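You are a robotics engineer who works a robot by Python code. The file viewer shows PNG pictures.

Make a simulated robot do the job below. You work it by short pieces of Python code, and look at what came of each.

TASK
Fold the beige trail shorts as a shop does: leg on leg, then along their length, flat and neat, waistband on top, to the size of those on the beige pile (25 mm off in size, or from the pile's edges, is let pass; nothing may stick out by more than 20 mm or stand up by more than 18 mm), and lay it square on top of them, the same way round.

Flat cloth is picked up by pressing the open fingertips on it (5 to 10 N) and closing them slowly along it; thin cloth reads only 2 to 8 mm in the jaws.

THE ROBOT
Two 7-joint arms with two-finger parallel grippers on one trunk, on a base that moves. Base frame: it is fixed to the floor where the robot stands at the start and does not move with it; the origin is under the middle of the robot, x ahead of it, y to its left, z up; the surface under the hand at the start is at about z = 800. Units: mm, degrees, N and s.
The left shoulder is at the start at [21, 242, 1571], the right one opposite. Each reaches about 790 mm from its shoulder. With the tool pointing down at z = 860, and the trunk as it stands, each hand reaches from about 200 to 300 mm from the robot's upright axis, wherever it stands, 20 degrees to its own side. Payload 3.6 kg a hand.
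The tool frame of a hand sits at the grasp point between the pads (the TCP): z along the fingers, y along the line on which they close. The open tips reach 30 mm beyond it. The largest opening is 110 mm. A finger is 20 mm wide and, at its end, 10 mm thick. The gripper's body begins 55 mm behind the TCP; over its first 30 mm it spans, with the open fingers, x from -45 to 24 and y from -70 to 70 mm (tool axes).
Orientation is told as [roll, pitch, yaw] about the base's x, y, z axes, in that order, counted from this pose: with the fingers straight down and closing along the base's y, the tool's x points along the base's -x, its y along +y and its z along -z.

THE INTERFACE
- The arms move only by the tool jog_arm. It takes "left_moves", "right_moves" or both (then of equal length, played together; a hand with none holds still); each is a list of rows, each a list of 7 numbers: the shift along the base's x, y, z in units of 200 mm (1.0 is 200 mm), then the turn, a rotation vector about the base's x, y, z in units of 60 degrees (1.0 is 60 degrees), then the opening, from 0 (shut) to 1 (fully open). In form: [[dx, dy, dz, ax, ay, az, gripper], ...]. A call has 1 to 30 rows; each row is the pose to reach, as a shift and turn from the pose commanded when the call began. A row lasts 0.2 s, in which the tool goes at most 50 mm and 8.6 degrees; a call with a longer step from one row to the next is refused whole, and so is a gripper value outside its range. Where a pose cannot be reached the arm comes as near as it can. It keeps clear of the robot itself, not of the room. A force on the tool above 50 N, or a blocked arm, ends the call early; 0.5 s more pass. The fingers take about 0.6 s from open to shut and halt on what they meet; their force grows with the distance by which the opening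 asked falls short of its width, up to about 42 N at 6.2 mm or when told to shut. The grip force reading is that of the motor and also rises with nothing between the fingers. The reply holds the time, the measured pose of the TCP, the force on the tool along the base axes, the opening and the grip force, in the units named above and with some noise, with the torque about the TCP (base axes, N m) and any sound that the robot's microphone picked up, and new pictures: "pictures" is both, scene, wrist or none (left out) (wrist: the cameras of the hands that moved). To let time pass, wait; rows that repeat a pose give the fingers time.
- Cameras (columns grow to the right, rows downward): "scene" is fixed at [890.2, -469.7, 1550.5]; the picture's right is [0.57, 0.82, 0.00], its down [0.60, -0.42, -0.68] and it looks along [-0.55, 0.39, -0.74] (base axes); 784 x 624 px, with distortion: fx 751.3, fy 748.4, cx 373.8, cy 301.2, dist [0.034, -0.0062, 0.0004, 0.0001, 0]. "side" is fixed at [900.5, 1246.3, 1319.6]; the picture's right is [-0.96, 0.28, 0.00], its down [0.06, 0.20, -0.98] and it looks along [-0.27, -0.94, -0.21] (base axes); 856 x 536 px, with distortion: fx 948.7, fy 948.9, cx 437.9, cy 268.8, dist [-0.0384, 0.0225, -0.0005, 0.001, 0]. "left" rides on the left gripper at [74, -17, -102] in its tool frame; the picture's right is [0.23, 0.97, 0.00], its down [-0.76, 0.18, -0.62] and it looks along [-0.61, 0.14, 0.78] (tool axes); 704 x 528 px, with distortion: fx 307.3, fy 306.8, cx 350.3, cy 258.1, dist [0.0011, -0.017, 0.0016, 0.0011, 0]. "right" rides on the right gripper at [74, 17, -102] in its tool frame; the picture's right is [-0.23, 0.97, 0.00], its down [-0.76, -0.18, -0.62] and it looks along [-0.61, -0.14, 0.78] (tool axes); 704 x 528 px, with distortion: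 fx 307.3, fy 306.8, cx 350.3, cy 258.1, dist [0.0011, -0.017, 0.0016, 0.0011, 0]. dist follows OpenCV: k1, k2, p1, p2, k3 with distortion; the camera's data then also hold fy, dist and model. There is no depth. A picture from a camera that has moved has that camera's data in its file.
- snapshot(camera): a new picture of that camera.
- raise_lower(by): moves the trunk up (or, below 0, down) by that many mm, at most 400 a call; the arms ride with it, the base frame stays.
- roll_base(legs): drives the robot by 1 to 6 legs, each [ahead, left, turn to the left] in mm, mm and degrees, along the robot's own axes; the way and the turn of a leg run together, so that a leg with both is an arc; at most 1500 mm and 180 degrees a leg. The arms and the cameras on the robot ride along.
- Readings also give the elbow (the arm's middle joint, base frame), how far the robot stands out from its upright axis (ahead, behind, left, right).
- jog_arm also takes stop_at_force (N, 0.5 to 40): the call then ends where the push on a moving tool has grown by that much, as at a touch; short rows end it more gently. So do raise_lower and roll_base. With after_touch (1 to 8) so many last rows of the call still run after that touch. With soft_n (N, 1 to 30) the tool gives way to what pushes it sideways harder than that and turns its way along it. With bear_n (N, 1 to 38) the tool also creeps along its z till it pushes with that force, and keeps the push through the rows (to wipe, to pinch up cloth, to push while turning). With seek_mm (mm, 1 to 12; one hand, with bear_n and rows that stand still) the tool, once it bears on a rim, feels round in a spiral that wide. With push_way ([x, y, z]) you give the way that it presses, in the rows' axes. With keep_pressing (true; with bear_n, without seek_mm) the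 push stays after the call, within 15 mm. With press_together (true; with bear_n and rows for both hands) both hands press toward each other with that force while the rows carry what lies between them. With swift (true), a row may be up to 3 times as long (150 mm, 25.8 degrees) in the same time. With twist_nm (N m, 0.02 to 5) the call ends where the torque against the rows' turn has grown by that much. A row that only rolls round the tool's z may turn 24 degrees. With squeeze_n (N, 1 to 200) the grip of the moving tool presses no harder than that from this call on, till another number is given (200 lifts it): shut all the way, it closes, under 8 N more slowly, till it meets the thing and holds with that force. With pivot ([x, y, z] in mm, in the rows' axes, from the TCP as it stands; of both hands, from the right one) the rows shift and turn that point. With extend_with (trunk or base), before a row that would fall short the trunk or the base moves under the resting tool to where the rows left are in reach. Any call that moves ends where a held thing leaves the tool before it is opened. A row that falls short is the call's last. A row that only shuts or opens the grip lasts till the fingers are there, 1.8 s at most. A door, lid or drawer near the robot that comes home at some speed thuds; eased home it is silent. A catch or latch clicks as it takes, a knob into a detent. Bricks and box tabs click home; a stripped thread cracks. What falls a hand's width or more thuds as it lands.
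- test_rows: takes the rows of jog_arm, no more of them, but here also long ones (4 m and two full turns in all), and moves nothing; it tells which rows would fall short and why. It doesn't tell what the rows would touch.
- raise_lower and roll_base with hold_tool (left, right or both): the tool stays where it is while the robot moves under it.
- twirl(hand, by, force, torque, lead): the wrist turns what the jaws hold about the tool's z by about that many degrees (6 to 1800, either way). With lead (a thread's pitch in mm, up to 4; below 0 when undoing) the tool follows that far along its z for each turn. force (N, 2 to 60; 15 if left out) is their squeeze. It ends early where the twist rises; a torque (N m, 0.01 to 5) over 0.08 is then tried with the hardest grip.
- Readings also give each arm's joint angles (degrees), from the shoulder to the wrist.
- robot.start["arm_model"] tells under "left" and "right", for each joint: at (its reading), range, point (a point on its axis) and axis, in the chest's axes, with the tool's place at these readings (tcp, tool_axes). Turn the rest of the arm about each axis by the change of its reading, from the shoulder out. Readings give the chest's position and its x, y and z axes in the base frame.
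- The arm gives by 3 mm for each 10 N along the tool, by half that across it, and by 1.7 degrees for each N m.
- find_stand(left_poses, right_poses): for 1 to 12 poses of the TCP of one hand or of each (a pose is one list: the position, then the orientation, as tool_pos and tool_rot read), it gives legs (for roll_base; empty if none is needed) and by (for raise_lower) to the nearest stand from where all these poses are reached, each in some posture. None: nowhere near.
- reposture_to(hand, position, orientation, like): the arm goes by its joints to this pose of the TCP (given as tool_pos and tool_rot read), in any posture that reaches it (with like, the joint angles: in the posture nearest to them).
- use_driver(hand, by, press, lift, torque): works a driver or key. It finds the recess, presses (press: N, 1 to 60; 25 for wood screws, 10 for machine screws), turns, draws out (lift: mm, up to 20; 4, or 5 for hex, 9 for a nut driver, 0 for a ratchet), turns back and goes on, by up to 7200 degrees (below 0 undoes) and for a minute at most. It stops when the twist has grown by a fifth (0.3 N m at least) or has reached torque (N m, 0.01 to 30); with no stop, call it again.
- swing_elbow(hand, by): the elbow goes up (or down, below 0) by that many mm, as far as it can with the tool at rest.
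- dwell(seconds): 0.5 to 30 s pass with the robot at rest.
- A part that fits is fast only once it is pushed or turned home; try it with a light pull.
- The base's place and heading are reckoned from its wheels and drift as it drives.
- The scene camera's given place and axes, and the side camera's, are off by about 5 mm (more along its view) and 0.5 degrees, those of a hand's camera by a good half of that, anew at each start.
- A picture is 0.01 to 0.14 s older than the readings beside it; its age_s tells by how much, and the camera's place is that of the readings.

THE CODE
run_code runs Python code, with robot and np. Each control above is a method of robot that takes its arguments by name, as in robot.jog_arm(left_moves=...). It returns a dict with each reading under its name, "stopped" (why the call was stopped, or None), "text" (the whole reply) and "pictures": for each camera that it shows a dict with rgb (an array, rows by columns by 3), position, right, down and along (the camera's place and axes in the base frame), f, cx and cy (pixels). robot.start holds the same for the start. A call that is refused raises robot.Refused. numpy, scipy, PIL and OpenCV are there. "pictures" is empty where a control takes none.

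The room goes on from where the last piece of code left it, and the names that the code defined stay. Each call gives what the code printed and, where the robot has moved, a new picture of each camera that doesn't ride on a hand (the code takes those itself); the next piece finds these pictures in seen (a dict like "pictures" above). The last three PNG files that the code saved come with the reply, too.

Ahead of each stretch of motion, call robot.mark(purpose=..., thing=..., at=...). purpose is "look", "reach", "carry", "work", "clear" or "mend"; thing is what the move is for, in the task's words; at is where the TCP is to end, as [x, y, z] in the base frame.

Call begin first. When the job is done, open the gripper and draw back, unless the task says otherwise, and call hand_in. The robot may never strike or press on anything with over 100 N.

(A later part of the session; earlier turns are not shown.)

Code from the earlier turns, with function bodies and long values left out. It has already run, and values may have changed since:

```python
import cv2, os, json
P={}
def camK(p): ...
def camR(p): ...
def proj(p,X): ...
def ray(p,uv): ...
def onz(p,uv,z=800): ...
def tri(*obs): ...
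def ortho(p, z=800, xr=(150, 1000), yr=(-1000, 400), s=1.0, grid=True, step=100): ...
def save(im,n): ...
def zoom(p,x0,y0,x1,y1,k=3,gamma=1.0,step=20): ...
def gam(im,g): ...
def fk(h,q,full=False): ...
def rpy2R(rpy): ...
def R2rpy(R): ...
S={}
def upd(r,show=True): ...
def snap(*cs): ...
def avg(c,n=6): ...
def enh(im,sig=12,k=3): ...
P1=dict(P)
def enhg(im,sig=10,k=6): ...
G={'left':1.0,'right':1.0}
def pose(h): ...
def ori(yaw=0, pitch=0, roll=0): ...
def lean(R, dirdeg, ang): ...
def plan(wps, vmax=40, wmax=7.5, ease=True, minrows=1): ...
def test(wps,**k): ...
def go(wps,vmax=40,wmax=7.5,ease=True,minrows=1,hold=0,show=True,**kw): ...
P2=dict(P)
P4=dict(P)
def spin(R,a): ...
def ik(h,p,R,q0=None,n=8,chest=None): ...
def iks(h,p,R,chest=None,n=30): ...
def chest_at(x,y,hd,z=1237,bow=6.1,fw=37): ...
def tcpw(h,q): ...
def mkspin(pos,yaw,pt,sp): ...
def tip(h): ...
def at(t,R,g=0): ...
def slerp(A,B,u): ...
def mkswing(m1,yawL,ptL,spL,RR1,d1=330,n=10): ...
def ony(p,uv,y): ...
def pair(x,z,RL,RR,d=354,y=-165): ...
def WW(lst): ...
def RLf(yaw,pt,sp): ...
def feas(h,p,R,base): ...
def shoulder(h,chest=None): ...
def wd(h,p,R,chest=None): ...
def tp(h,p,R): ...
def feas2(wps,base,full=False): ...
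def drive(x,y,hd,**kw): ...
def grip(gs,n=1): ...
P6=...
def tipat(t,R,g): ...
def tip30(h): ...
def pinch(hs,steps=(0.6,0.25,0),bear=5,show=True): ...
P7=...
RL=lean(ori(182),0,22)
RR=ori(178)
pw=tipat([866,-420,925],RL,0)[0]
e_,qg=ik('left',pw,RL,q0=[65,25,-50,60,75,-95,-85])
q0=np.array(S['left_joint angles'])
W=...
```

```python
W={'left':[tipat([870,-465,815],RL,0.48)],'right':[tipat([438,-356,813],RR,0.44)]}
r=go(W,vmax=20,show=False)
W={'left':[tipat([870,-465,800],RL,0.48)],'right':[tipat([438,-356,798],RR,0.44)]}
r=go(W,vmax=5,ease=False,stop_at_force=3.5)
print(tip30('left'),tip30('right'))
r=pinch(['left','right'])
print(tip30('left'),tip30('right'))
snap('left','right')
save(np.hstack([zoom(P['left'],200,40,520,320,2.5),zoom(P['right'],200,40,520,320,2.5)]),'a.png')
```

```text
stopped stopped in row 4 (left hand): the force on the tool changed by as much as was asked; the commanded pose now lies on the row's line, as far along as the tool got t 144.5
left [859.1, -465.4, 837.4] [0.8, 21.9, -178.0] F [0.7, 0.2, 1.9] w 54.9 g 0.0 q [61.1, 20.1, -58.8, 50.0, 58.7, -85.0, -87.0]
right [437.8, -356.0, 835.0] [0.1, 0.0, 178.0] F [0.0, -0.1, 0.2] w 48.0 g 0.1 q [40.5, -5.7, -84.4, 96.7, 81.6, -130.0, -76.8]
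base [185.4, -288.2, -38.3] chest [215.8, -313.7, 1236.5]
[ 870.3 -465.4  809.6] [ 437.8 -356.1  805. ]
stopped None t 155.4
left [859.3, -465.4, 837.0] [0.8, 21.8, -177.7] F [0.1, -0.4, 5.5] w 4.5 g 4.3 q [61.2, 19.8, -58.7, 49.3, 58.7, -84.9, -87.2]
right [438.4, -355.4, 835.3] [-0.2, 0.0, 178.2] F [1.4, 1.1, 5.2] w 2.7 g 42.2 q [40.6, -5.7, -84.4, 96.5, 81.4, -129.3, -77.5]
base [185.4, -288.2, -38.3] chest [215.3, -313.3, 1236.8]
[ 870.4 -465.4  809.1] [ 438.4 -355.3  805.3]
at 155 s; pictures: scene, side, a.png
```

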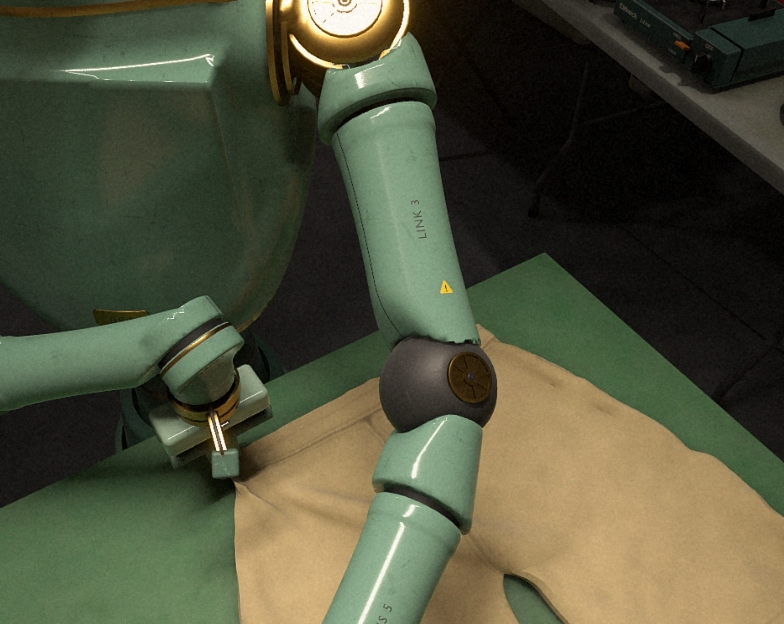

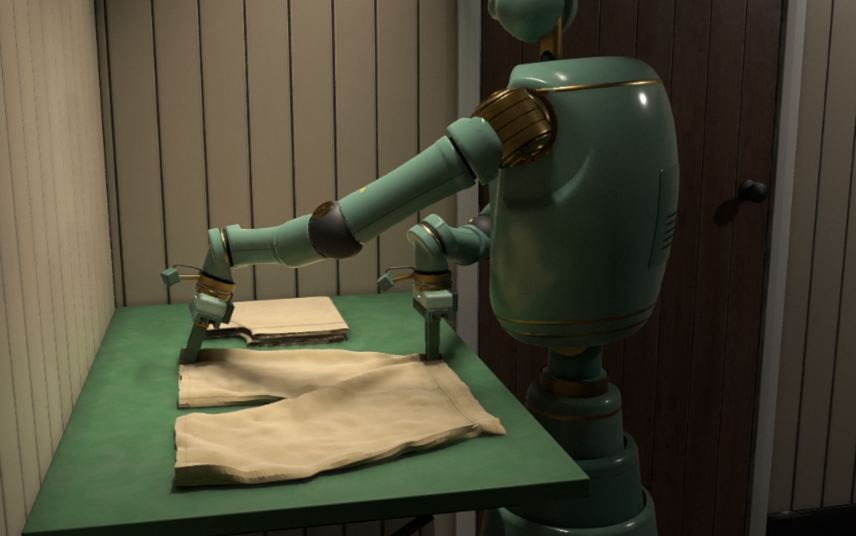

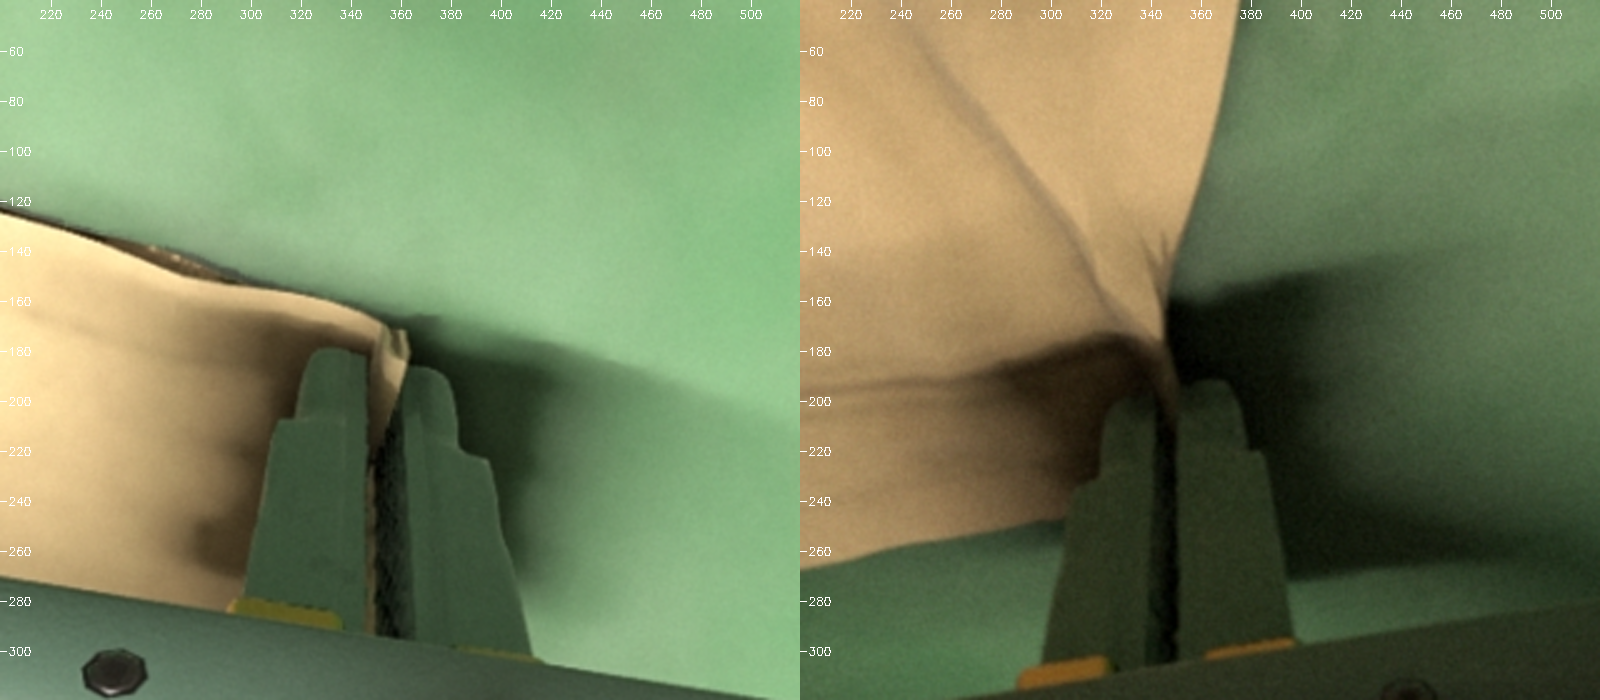

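```python
RL2=lean(ori(176),0,18); RR2=ori(174)
W={'left':[tipat([870,-440,890],RL,0),tipat([868,-350,990],RL2,0)],'right':[tipat([440,-338,850],RR,0),tipat([445,-295,903],RR2,0)]}
print(feas2({'left':[tipat([880,-25,990],lean(ori(189),13,18),0),tipat([889,70,825],lean(ori(178),0,18),0)],'right':[tipat([450,-67,903],ori(187),0),tipat([458,-8,822],ori(178),0)]},(190,-108,-25)))
if 'every row' in test(W,vmax=25)['text']:
    robot.mark(purpose='work',thing='beige trail shorts',at=[458,-8,850])
    r=go(W,vmax=25)
    snap('left','right')
    save(np.hstack([P['left']['rgb'],P['right']['rgb']]),'a.png')
```

```text
right hand would fall short: row 2 (row 2: the arm would meet the robot's body; short by 24.0 mm and 2.0 degrees; no clear posture reaches the last pose from here; it doe
11 rows: every row is in reach
stopped None t 158.1
left [859.1, -349.3, 1016.4] [-1.3, 18.1, 175.9] F [0.4, 0.1, -0.5] w 2.4 g 41.6 q [64.5, 46.4, -48.3, 88.2, 92.4, -122.2, -76.5]
right [444.8, -295.2, 930.4] [0.0, -0.3, 173.9] F [0.5, -0.2, -0.5] w 2.7 g 41.7 q [56.5, -18.4, -88.7, 97.4, 105.2, -136.7, -50.8]
base [185.4, -288.2, -38.3] chest [216.1, -313.4, 1236.7]
at 158 s; pictures: scene, side, a.png
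```

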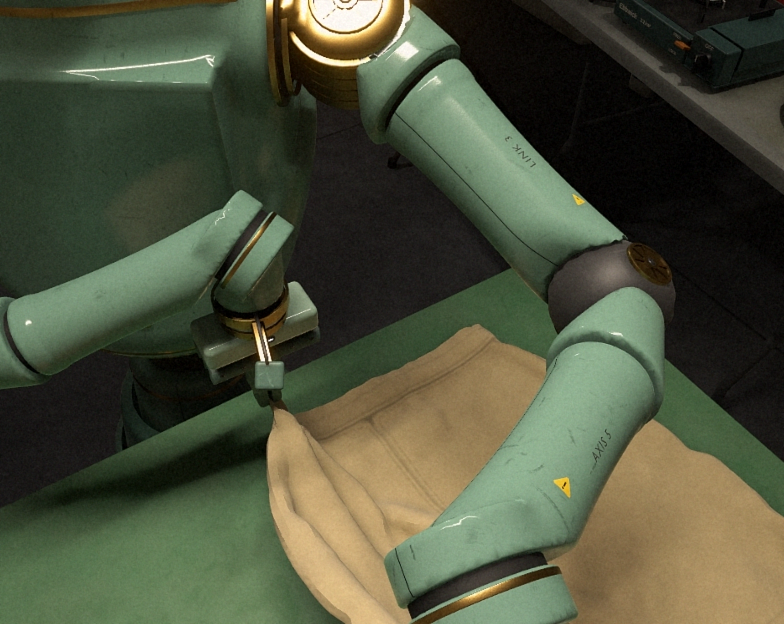

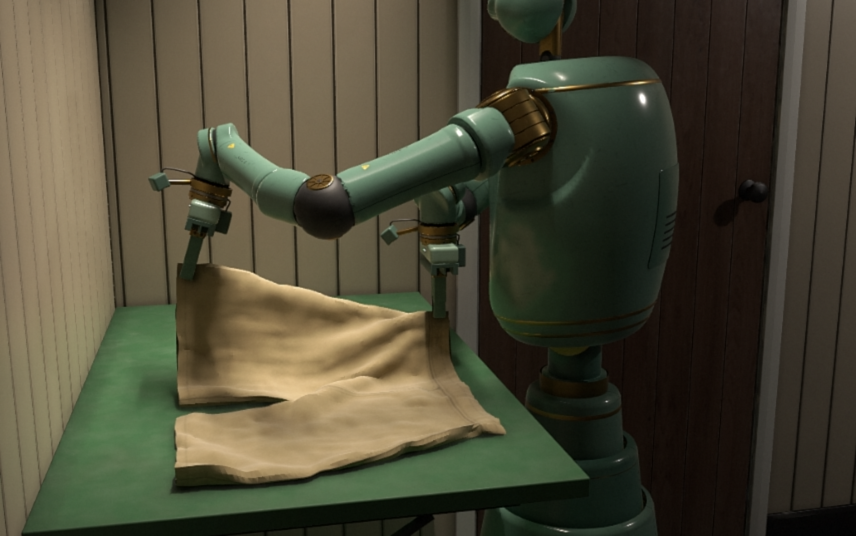

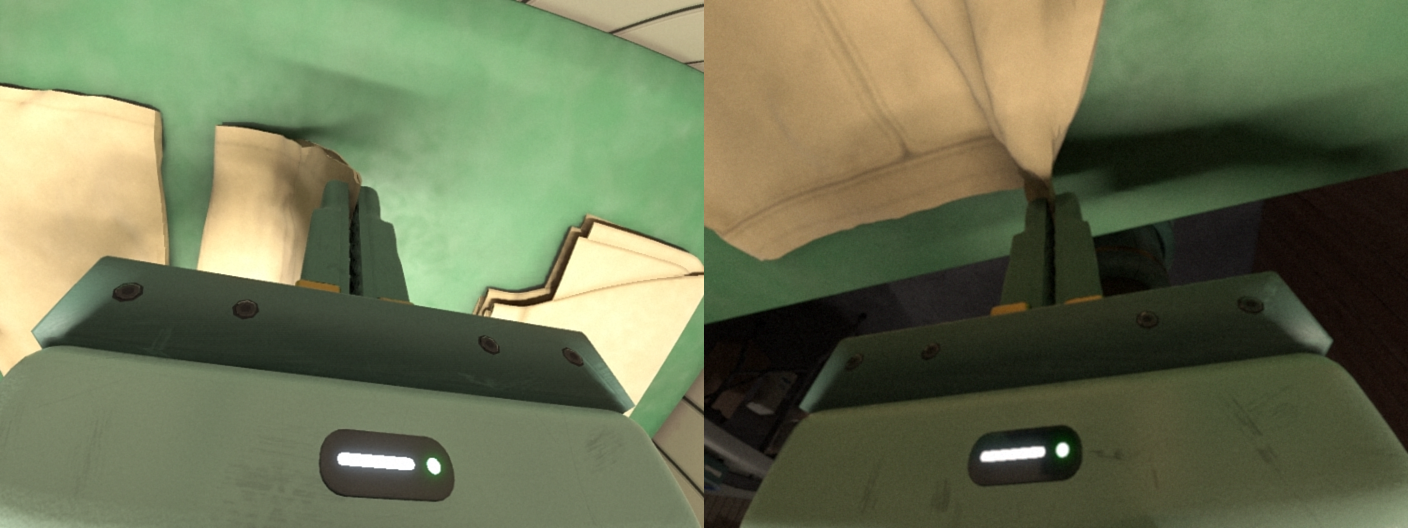

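```python
avg('scene',4); avg('right',4); avg('left',4); P9=dict(P)
print(onz(P['scene'],[(473,324),(493,338)],808),onz(P['right'],[(765-704,261)],808))
for base in[(185,-48,-38),(185,-38,-38),(170,-58,-33),(185,-10,-38),(185,20,-38)]:
    print(base,feas2({'left':[tipat([875,-60,980],lean(ori(178),0,18),0),tipat([889,70,825],lean(ori(178),0,18),0)],'right':[tipat([452,-45,880],ori(176),0),tipat([458,-14,818],ori(178),0)]},base))
save(np.hstack([ortho(P['scene'],z=808,xr=(380,800),yr=(-300,150),s=2,step=50),ortho(P['right'],z=808,xr=(380,800),yr=(-300,150),s=2,step=50)]),'b.png')
```

```text
[[439.2   2.7 808. ]
 [472.1   8.4 808. ]] [[433.    2.6 808. ]]
(185, -48, -38) right hand would fall short: row 2 (row 2: the arm would meet the robot's body; short by 17.0 mm and 0.0 degrees; no clear posture reaches the last pose from here; it doe
(185, -38, -38) every row is in reach
(170, -58, -33) every row is in reach
(185, -10, -38) every row is in reach
(185, 20, -38) every row is in reach
at 158 s; pictures: scene, side, b.png
```

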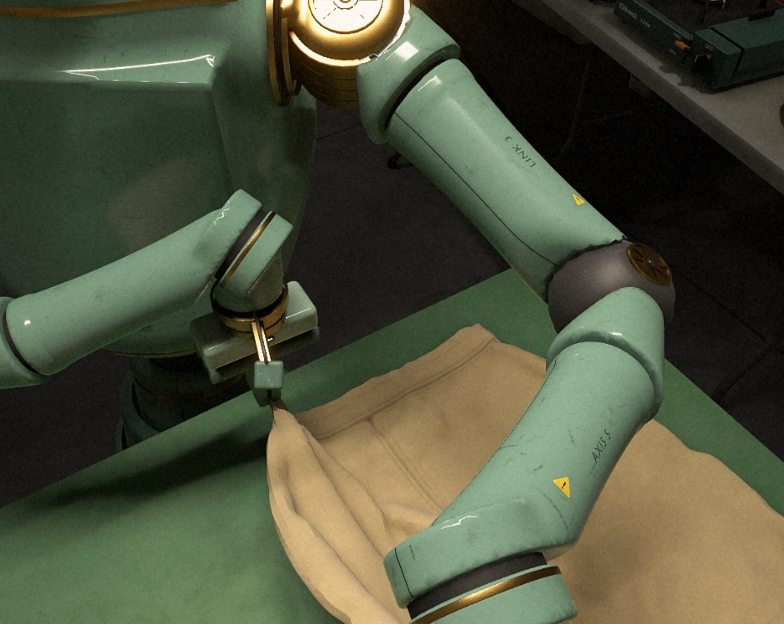

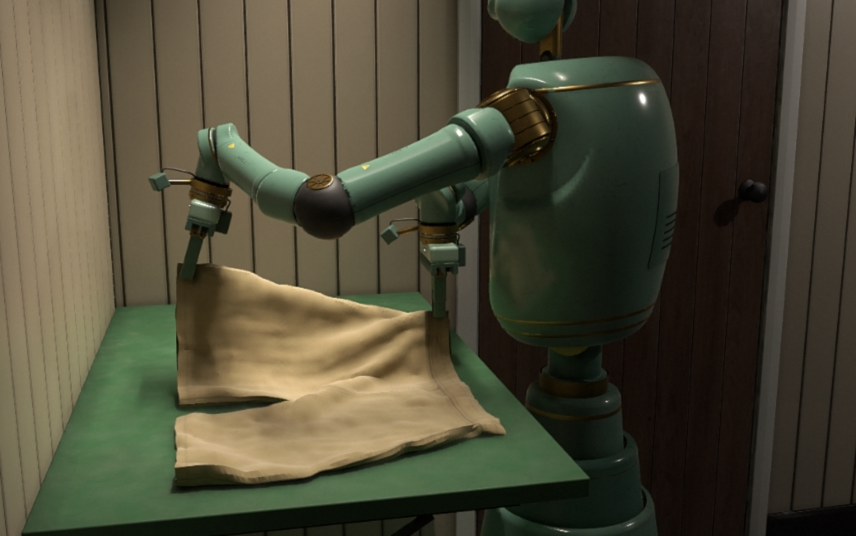

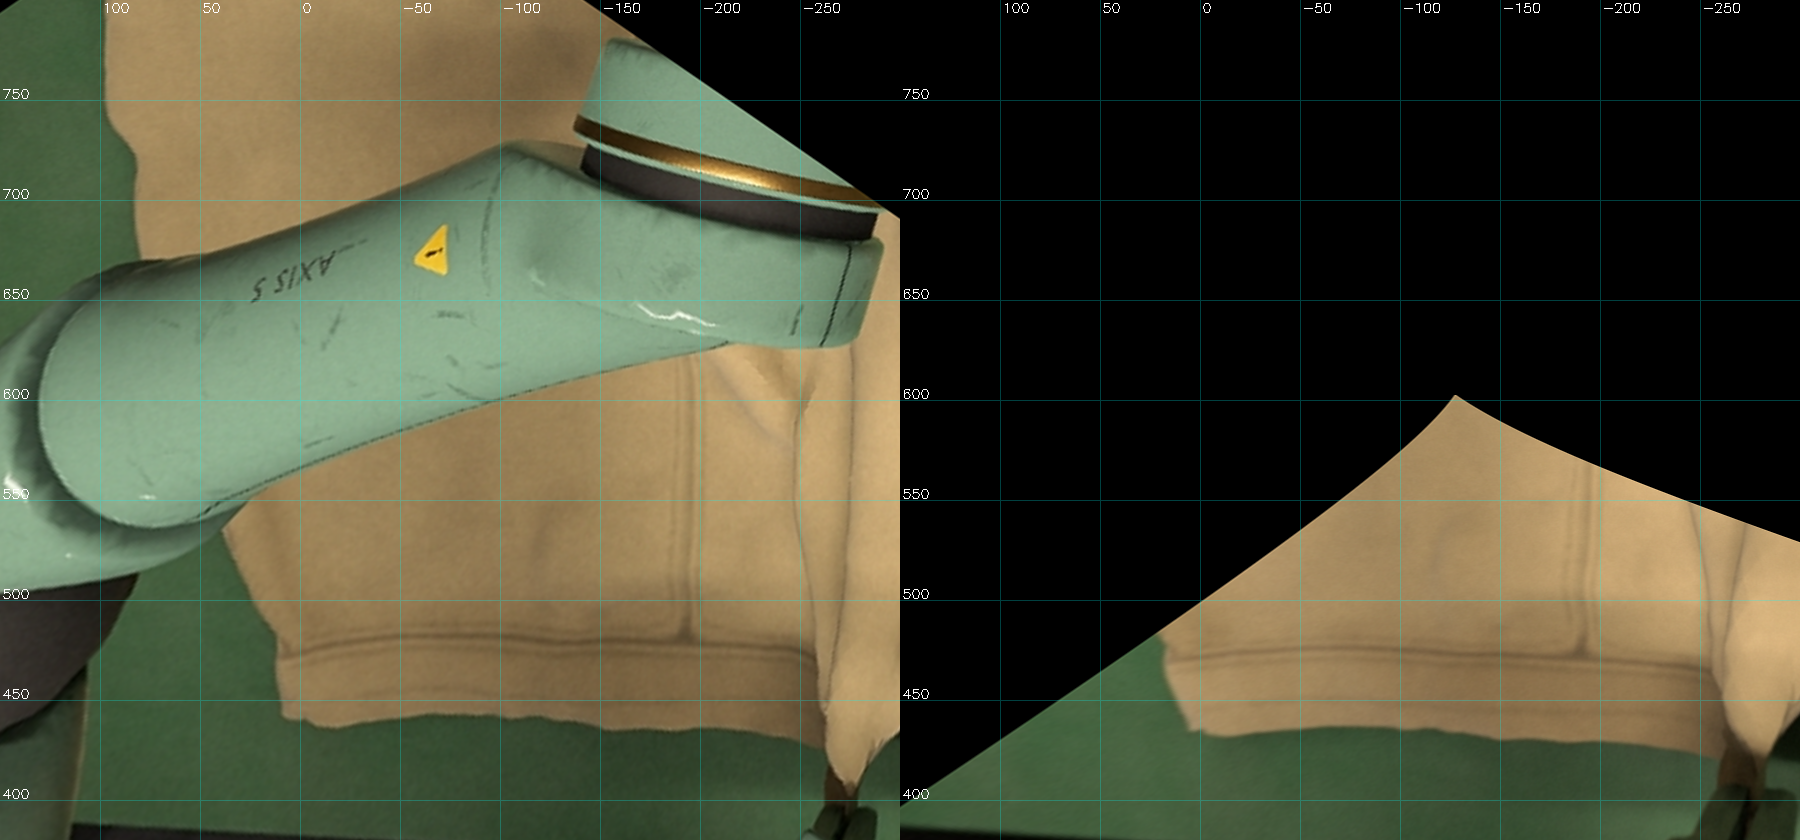

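```python
r=drive(185,-243,-38.3,hold_tool='both')
if not r['stopped']:
    r=drive(185,-28,-38.3)
    print(tip30('left'),tip30('right'))
    avg('left',3); avg('right',3); avg('scene',3)
    save(np.hstack([P['left']['rgb'],P['right']['rgb']]),'a.png')
    save(np.hstack([ortho(P['left'],z=820,xr=(650,1000),yr=(-300,150),s=2,step=50),ortho(P['right'],z=810,xr=(350,700),yr=(-300,150),s=2,step=50)]),'b.png')
```

```text
stopped None t 160.2
left [859.0, -349.5, 1016.3] [-1.4, 18.2, 175.8] F [0.1, 0.2, -0.4] w 2.4 g 41.8 q [68.1, 38.8, -50.4, 81.2, 89.8, -122.9, -75.7]
right [445.0, -295.9, 930.7] [0.0, -0.3, 173.9] F [0.7, -0.1, -0.3] w 2.7 g 41.9 q [57.8, -11.0, -86.1, 103.1, 107.1, -137.8, -52.6]
base [182.5, -243.4, -38.0] chest [215.8, -268.4, 1236.4]
stopped None t 162.5
left [864.0, -134.0, 1016.2] [-1.4, 18.2, 175.8] F [0.5, 0.1, -0.2] w 2.4 g 42.0 q [68.1, 38.8, -50.4, 81.2, 89.8, -122.9, -75.7]
right [449.9, -80.2, 930.5] [0.0, -0.3, 173.9] F [0.6, -0.3, -0.4] w 2.7 g 42.0 q [57.8, -11.0, -86.1, 103.1, 107.1, -137.8, -52.6]
base [188.8, -28.8, -38.1] chest [220.9, -52.8, 1236.3]
[ 873.4 -134.   987.7] [449.7 -80.2 900.5]
at 163 s; pictures: scene, side, a.png, b.png
```

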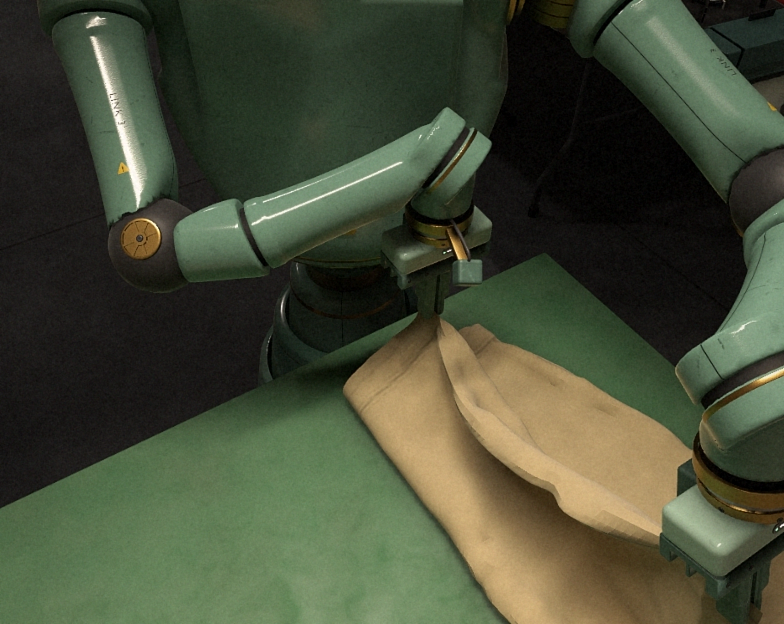

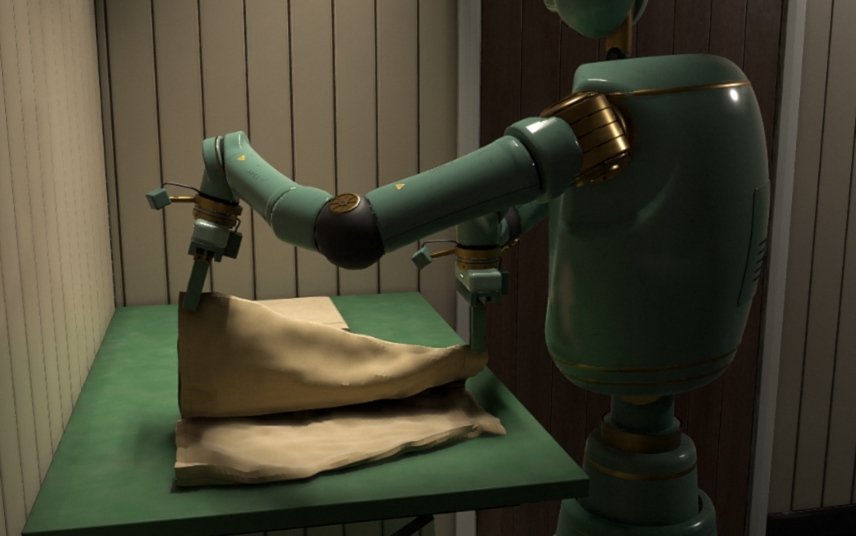

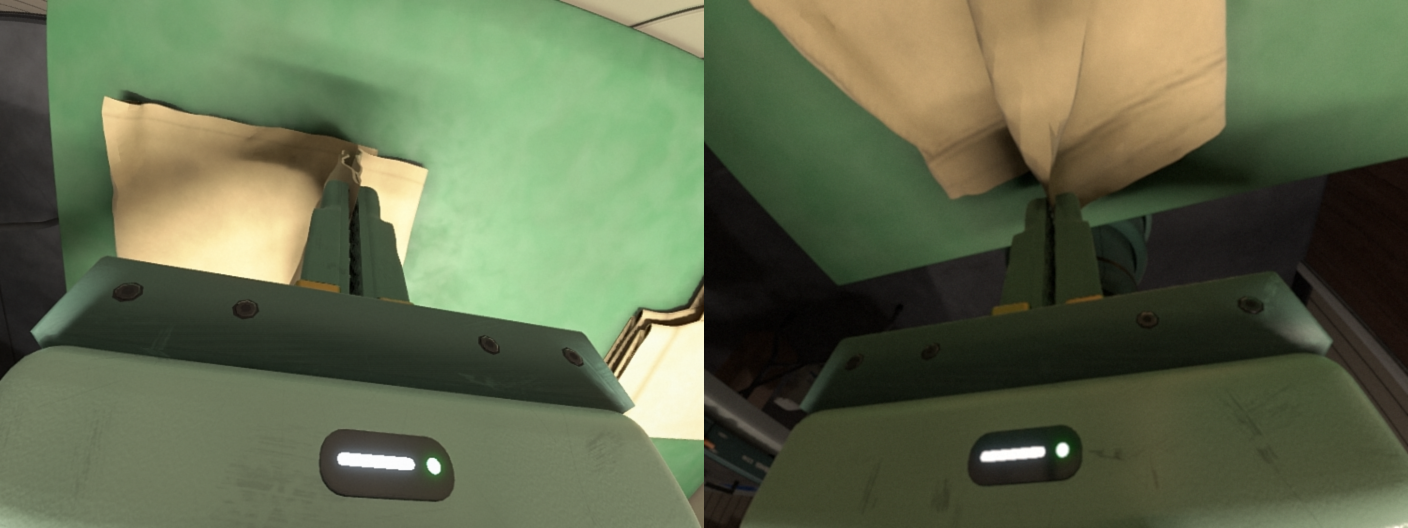

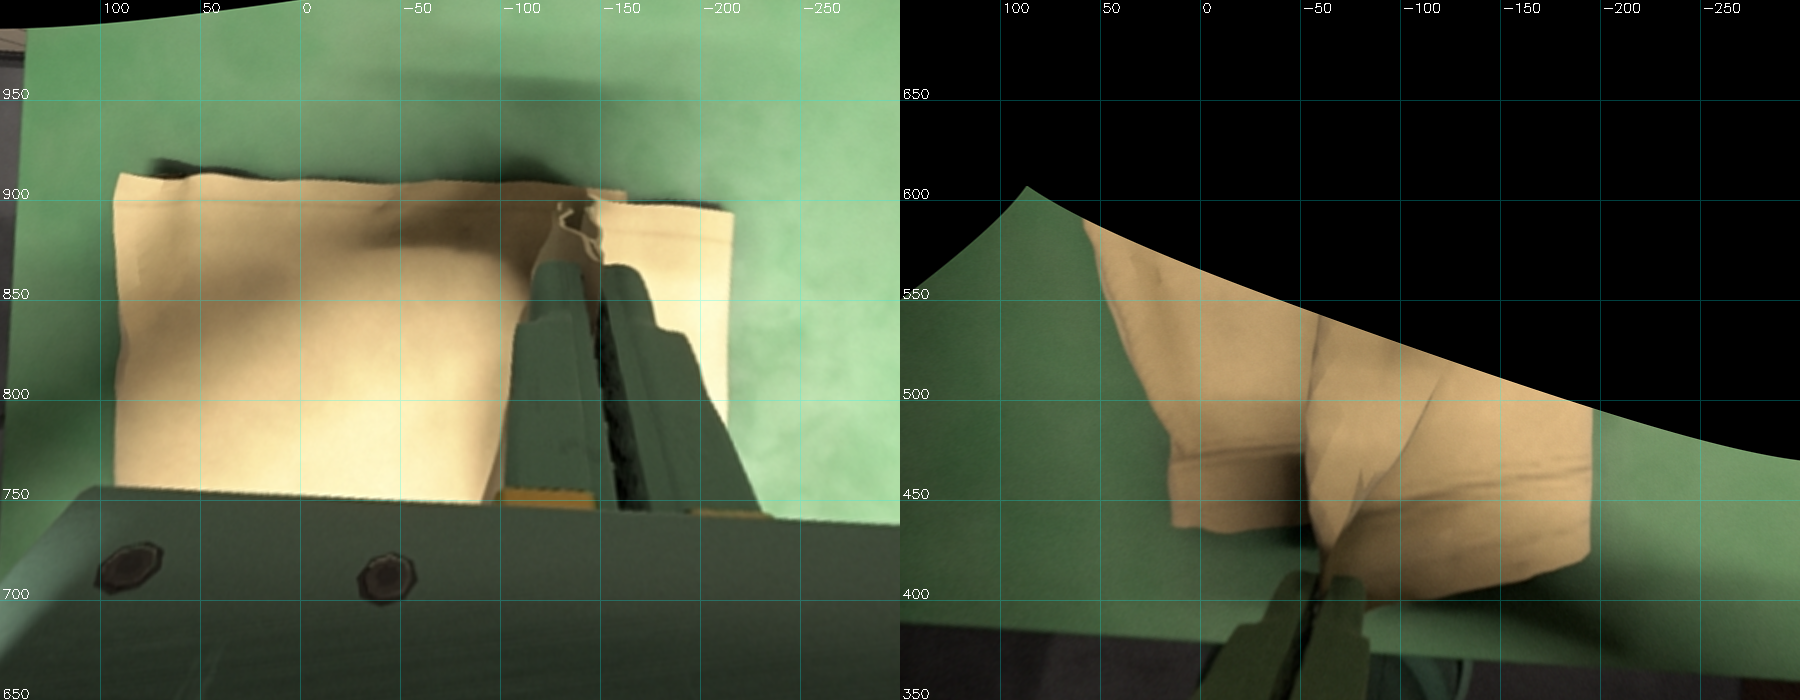

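```python
RL3=lean(ori(178),0,18); RR3=ori(178)
W={'left':[tipat([882,-40,945],RL3,0),tipat([889,42,872],RL3,0),tipat([891,71,834],RL3,0)],'right':[tipat([452,-48,872],RR3,0),tipat([454,-20,842],RR3,0),tipat([455,-7,822],RR3,0)]}
if 'every row' in test(W,vmax=25)['text']:
    r=go(W,vmax=25)
    avg('left',3); avg('right',3); avg('scene',3); avg('side',3)
    save(np.hstack([P['left']['rgb'],P['right']['rgb']]),'a.png')
    save(np.hstack([ortho(P['left'],z=820,xr=(650,1000),yr=(-300,150),s=2,step=50),ortho(P['scene'],z=812,xr=(380,730),yr=(-300,150),s=2,step=50)]),'b.png')
    z=zoom(P['side'],160,340,520,505,4,gamma=0.8); save(cv2.addWeighted(z,0.75,enhg(z,14,5),0.25,0),'c.png')
```

```text
13 rows: every row is in reach
stopped None t 166.5
left [881.6, 71.5, 862.4] [-0.8, 18.0, 177.6] F [0.1, -0.3, 0.2] w 2.4 g 42.3 q [36.5, 63.3, -43.3, 85.7, 75.5, -81.1, -102.5]
right [454.7, -6.1, 852.1] [0.1, 0.1, 177.9] F [0.4, -0.4, 0.1] w 2.7 g 41.5 q [54.6, -21.6, -100.0, 84.6, 88.7, -113.8, -69.9]
base [188.8, -28.7, -38.1] chest [220.9, -52.0, 1236.5]
at 167 s; pictures: scene, side, a.png, b.png, c.png
```

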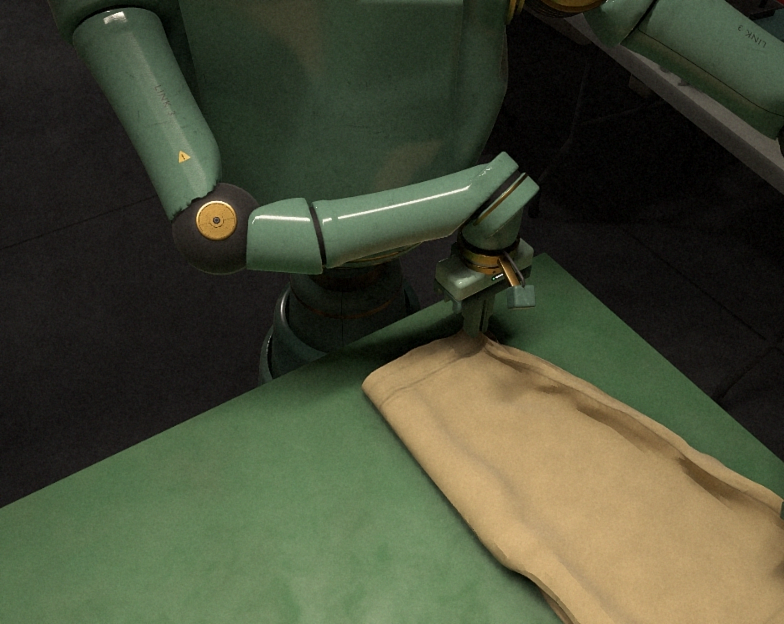

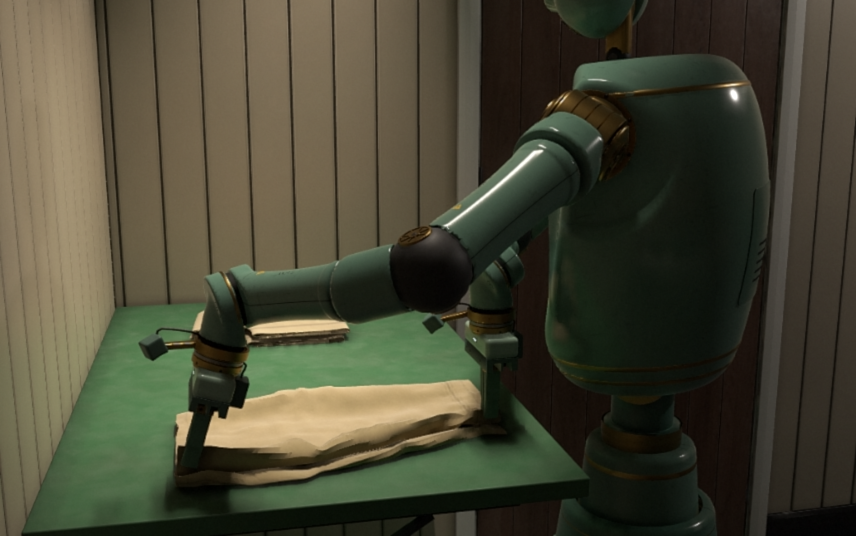

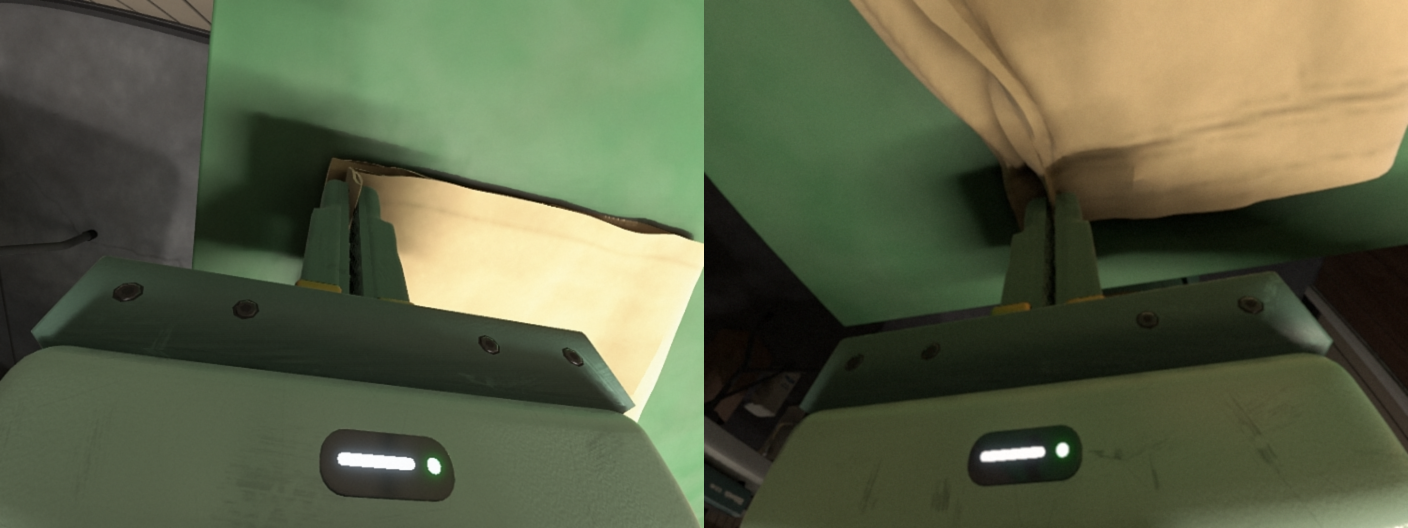

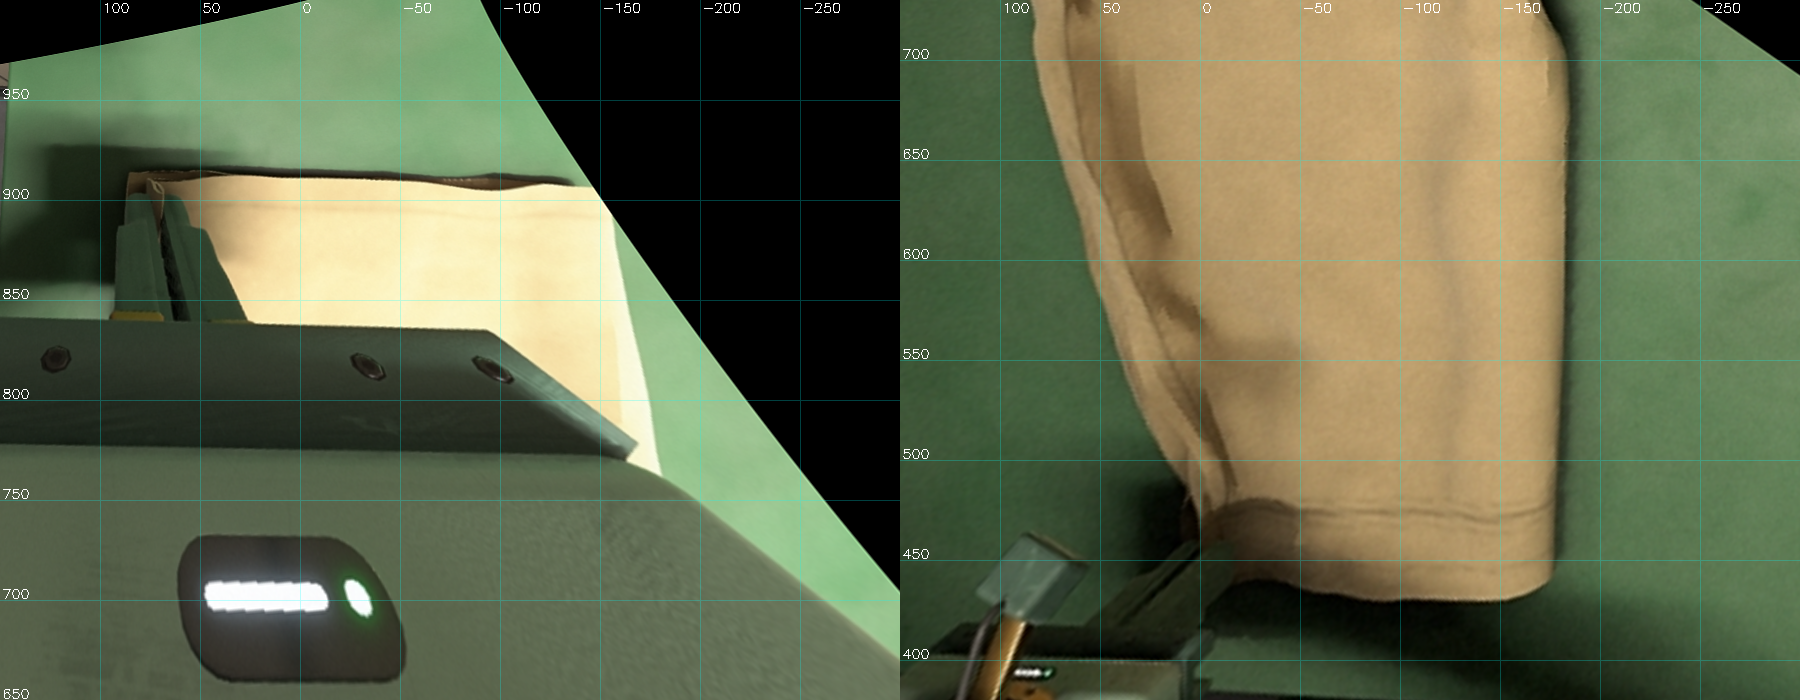

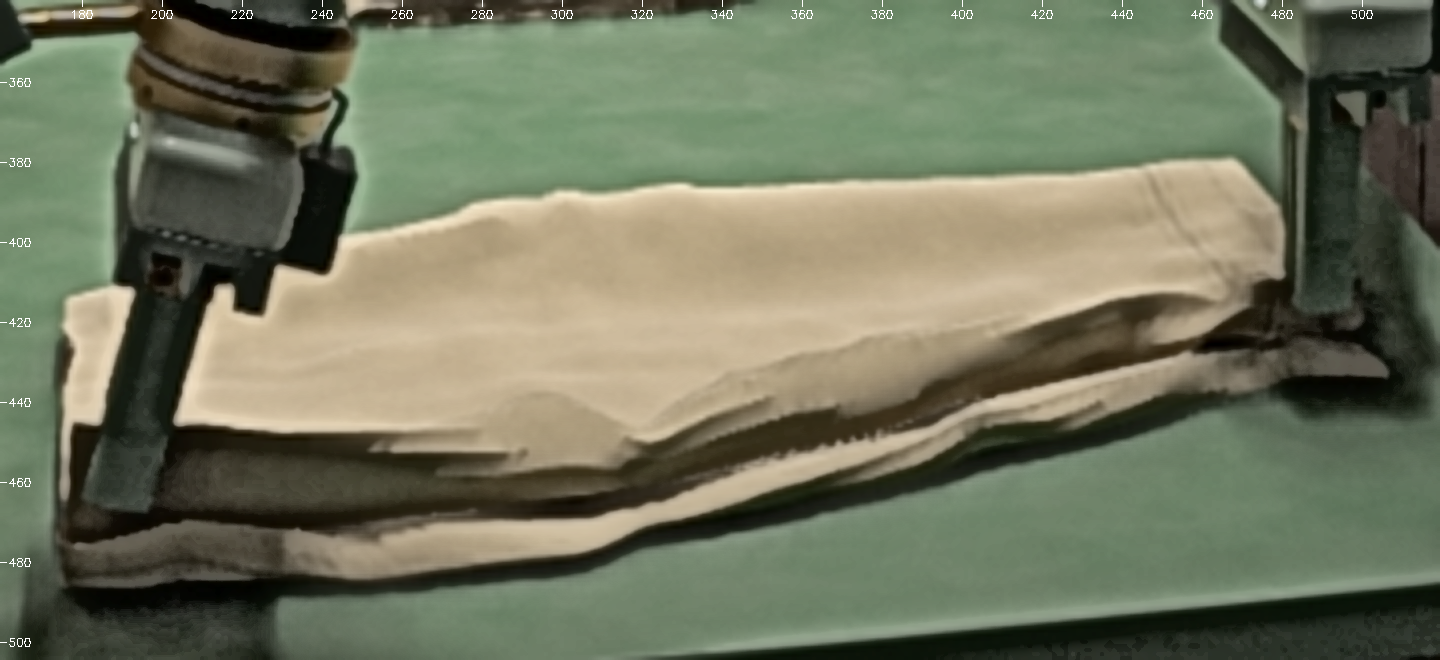

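```python
RL4=lean(lean(ori(178),-90,32),0,15)
W={'left':[tipat([891,73,830],RL4,0)],'right':[tipat([455,-5,818],RR3,0)]}
if 'every row' in test(W,vmax=10,wmax=7)['text']:
    r=go(W,vmax=10,wmax=7,show=False)
    robot.mark(purpose='clear',thing='beige trail shorts',at=[800,130,1000])
    pl,Rl=pose('left'); pr,Rr=pose('right')
    G['left']=G['right']=0.22
    W={'left':[(pl-45*Rl[:,2],Rl,0.3),([800,140,1010],lean(ori(150),0,10),0.5)],'right':[(pr+[0,-2,45],Rr,0.3),([500,-130,960],ori(160),0.5)]}
    t=test(W,vmax=30)['text']
    if 'every row' in t:
        grip({'left':0.22,'right':0.22})
        r=go(W,vmax=30)
    else: G['left']=G['right']=0
    avg('left',3); avg('right',3); avg('scene',3); avg('side',3); P10=dict(P)
    save(np.hstack([P['left']['rgb'],P['right']['rgb']]),'a.png')
    z=zoom(P['side'],160,340,520,505,4,gamma=0.8); save(cv2.addWeighted(z,0.75,enhg(z,14,5),0.25,0),'c.png')
```

```text
6 rows: every row is in reach
10 rows: every row is in reach
stopped None t 172.3
left [800.3, 141.1, 1009.8] [-5.0, 8.5, 149.6] F [0.4, 0.2, 0.3] w 54.6 g 0.0 q [10.6, 102.1, -20.9, 112.1, 108.0, -77.1, -128.1]
right [500.5, -130.5, 959.8] [-0.2, -0.5, 160.1] F [-0.1, 0.1, -0.1] w 54.9 g 0.0 q [74.6, -6.9, -87.6, 97.3, 110.7, -120.1, -54.9]
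base [188.8, -28.7, -38.1] chest [220.9, -51.8, 1236.3]
at 172 s; pictures: scene, side, a.png, c.png
```

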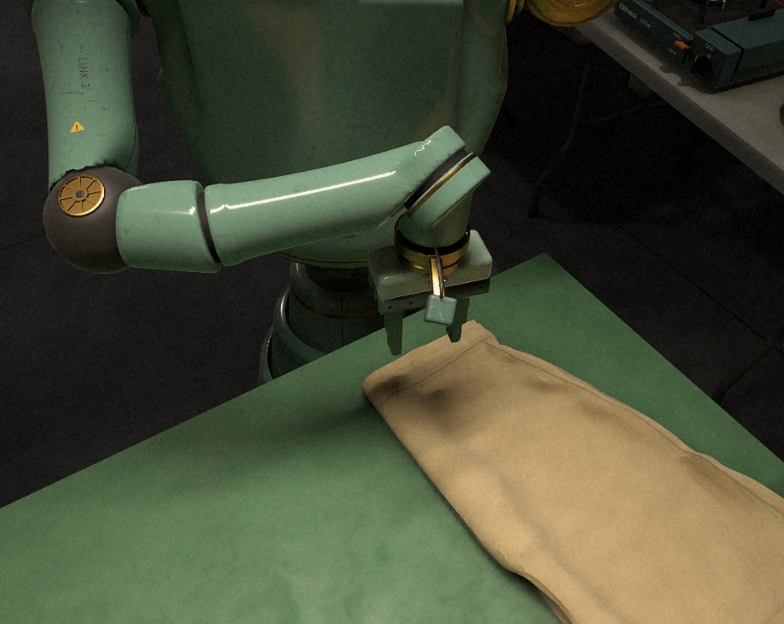

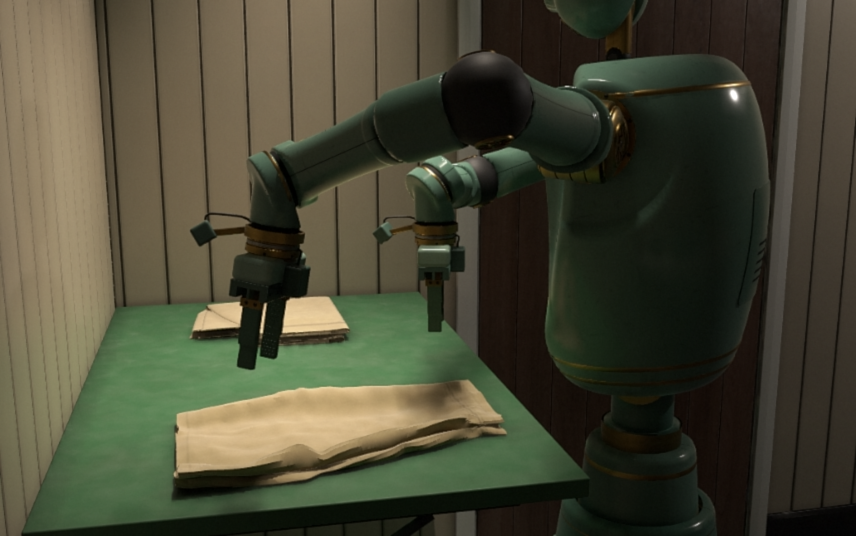

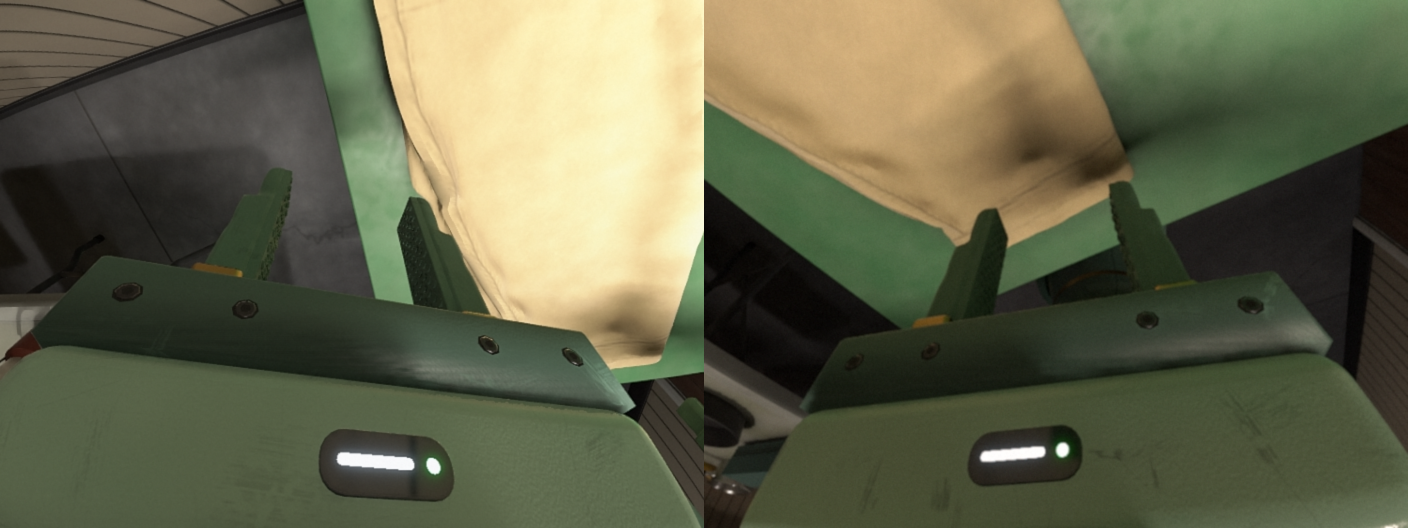

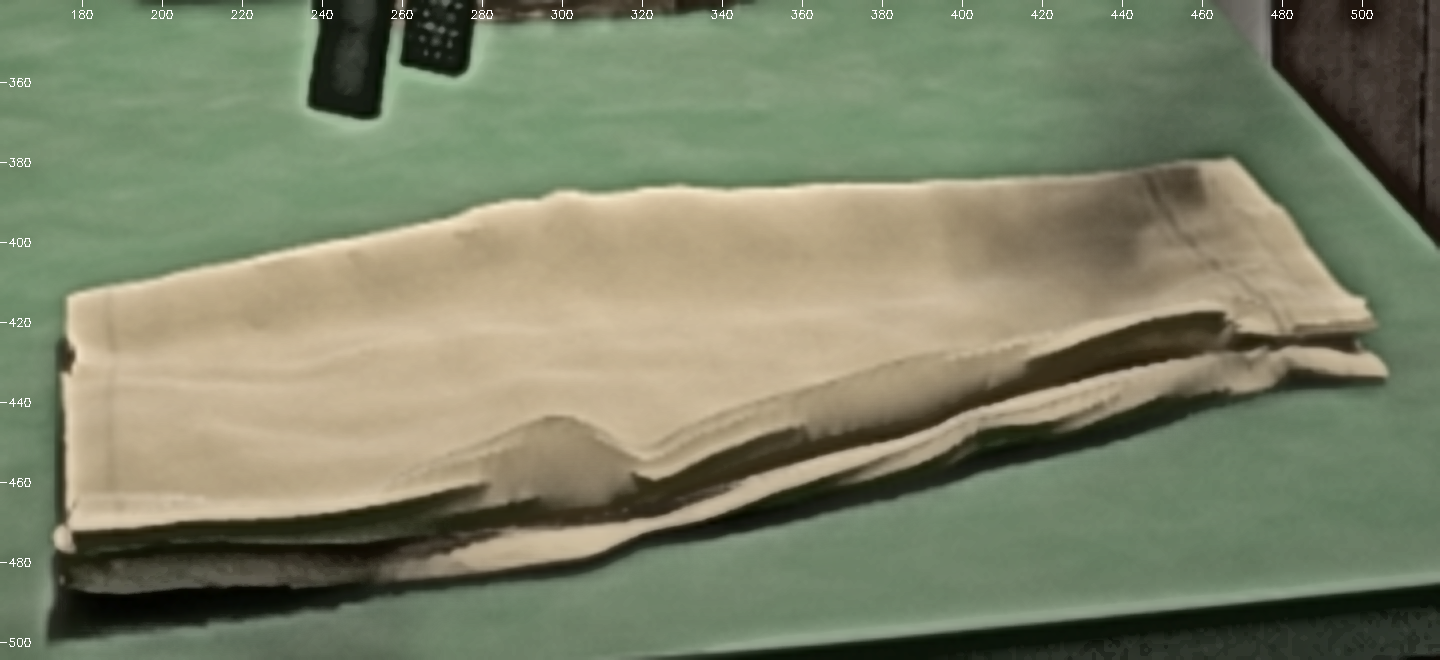

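```python
a=zoom(P4['right'],40,60,360,260,4.5,step=10); save(enh(a,k=1.6),'a.png')
a=zoom(P1['right'],95,120,350,325,4.5,step=10); save(enh(a,k=1.6),'b.png')
a=np.hstack([zoom(P2['right'],130,0,330,110,4.5,step=10),zoom(P9['left'],460,205,704,315,4.5,step=10)]); save(enh(a,k=1.6),'c.png')
for p in(P4['right'],P1['right'],P2['right'],P9['left']): print(p['position'])
```

```text
[ 351.2 -481.8 1046.2]
[ 463.2 -450.8 1196.8]
[ 351.1 -482.  1381.6]
[ 898.9 -336.2 1136.3]
at 172 s; pictures: a.png, b.png, c.png
```

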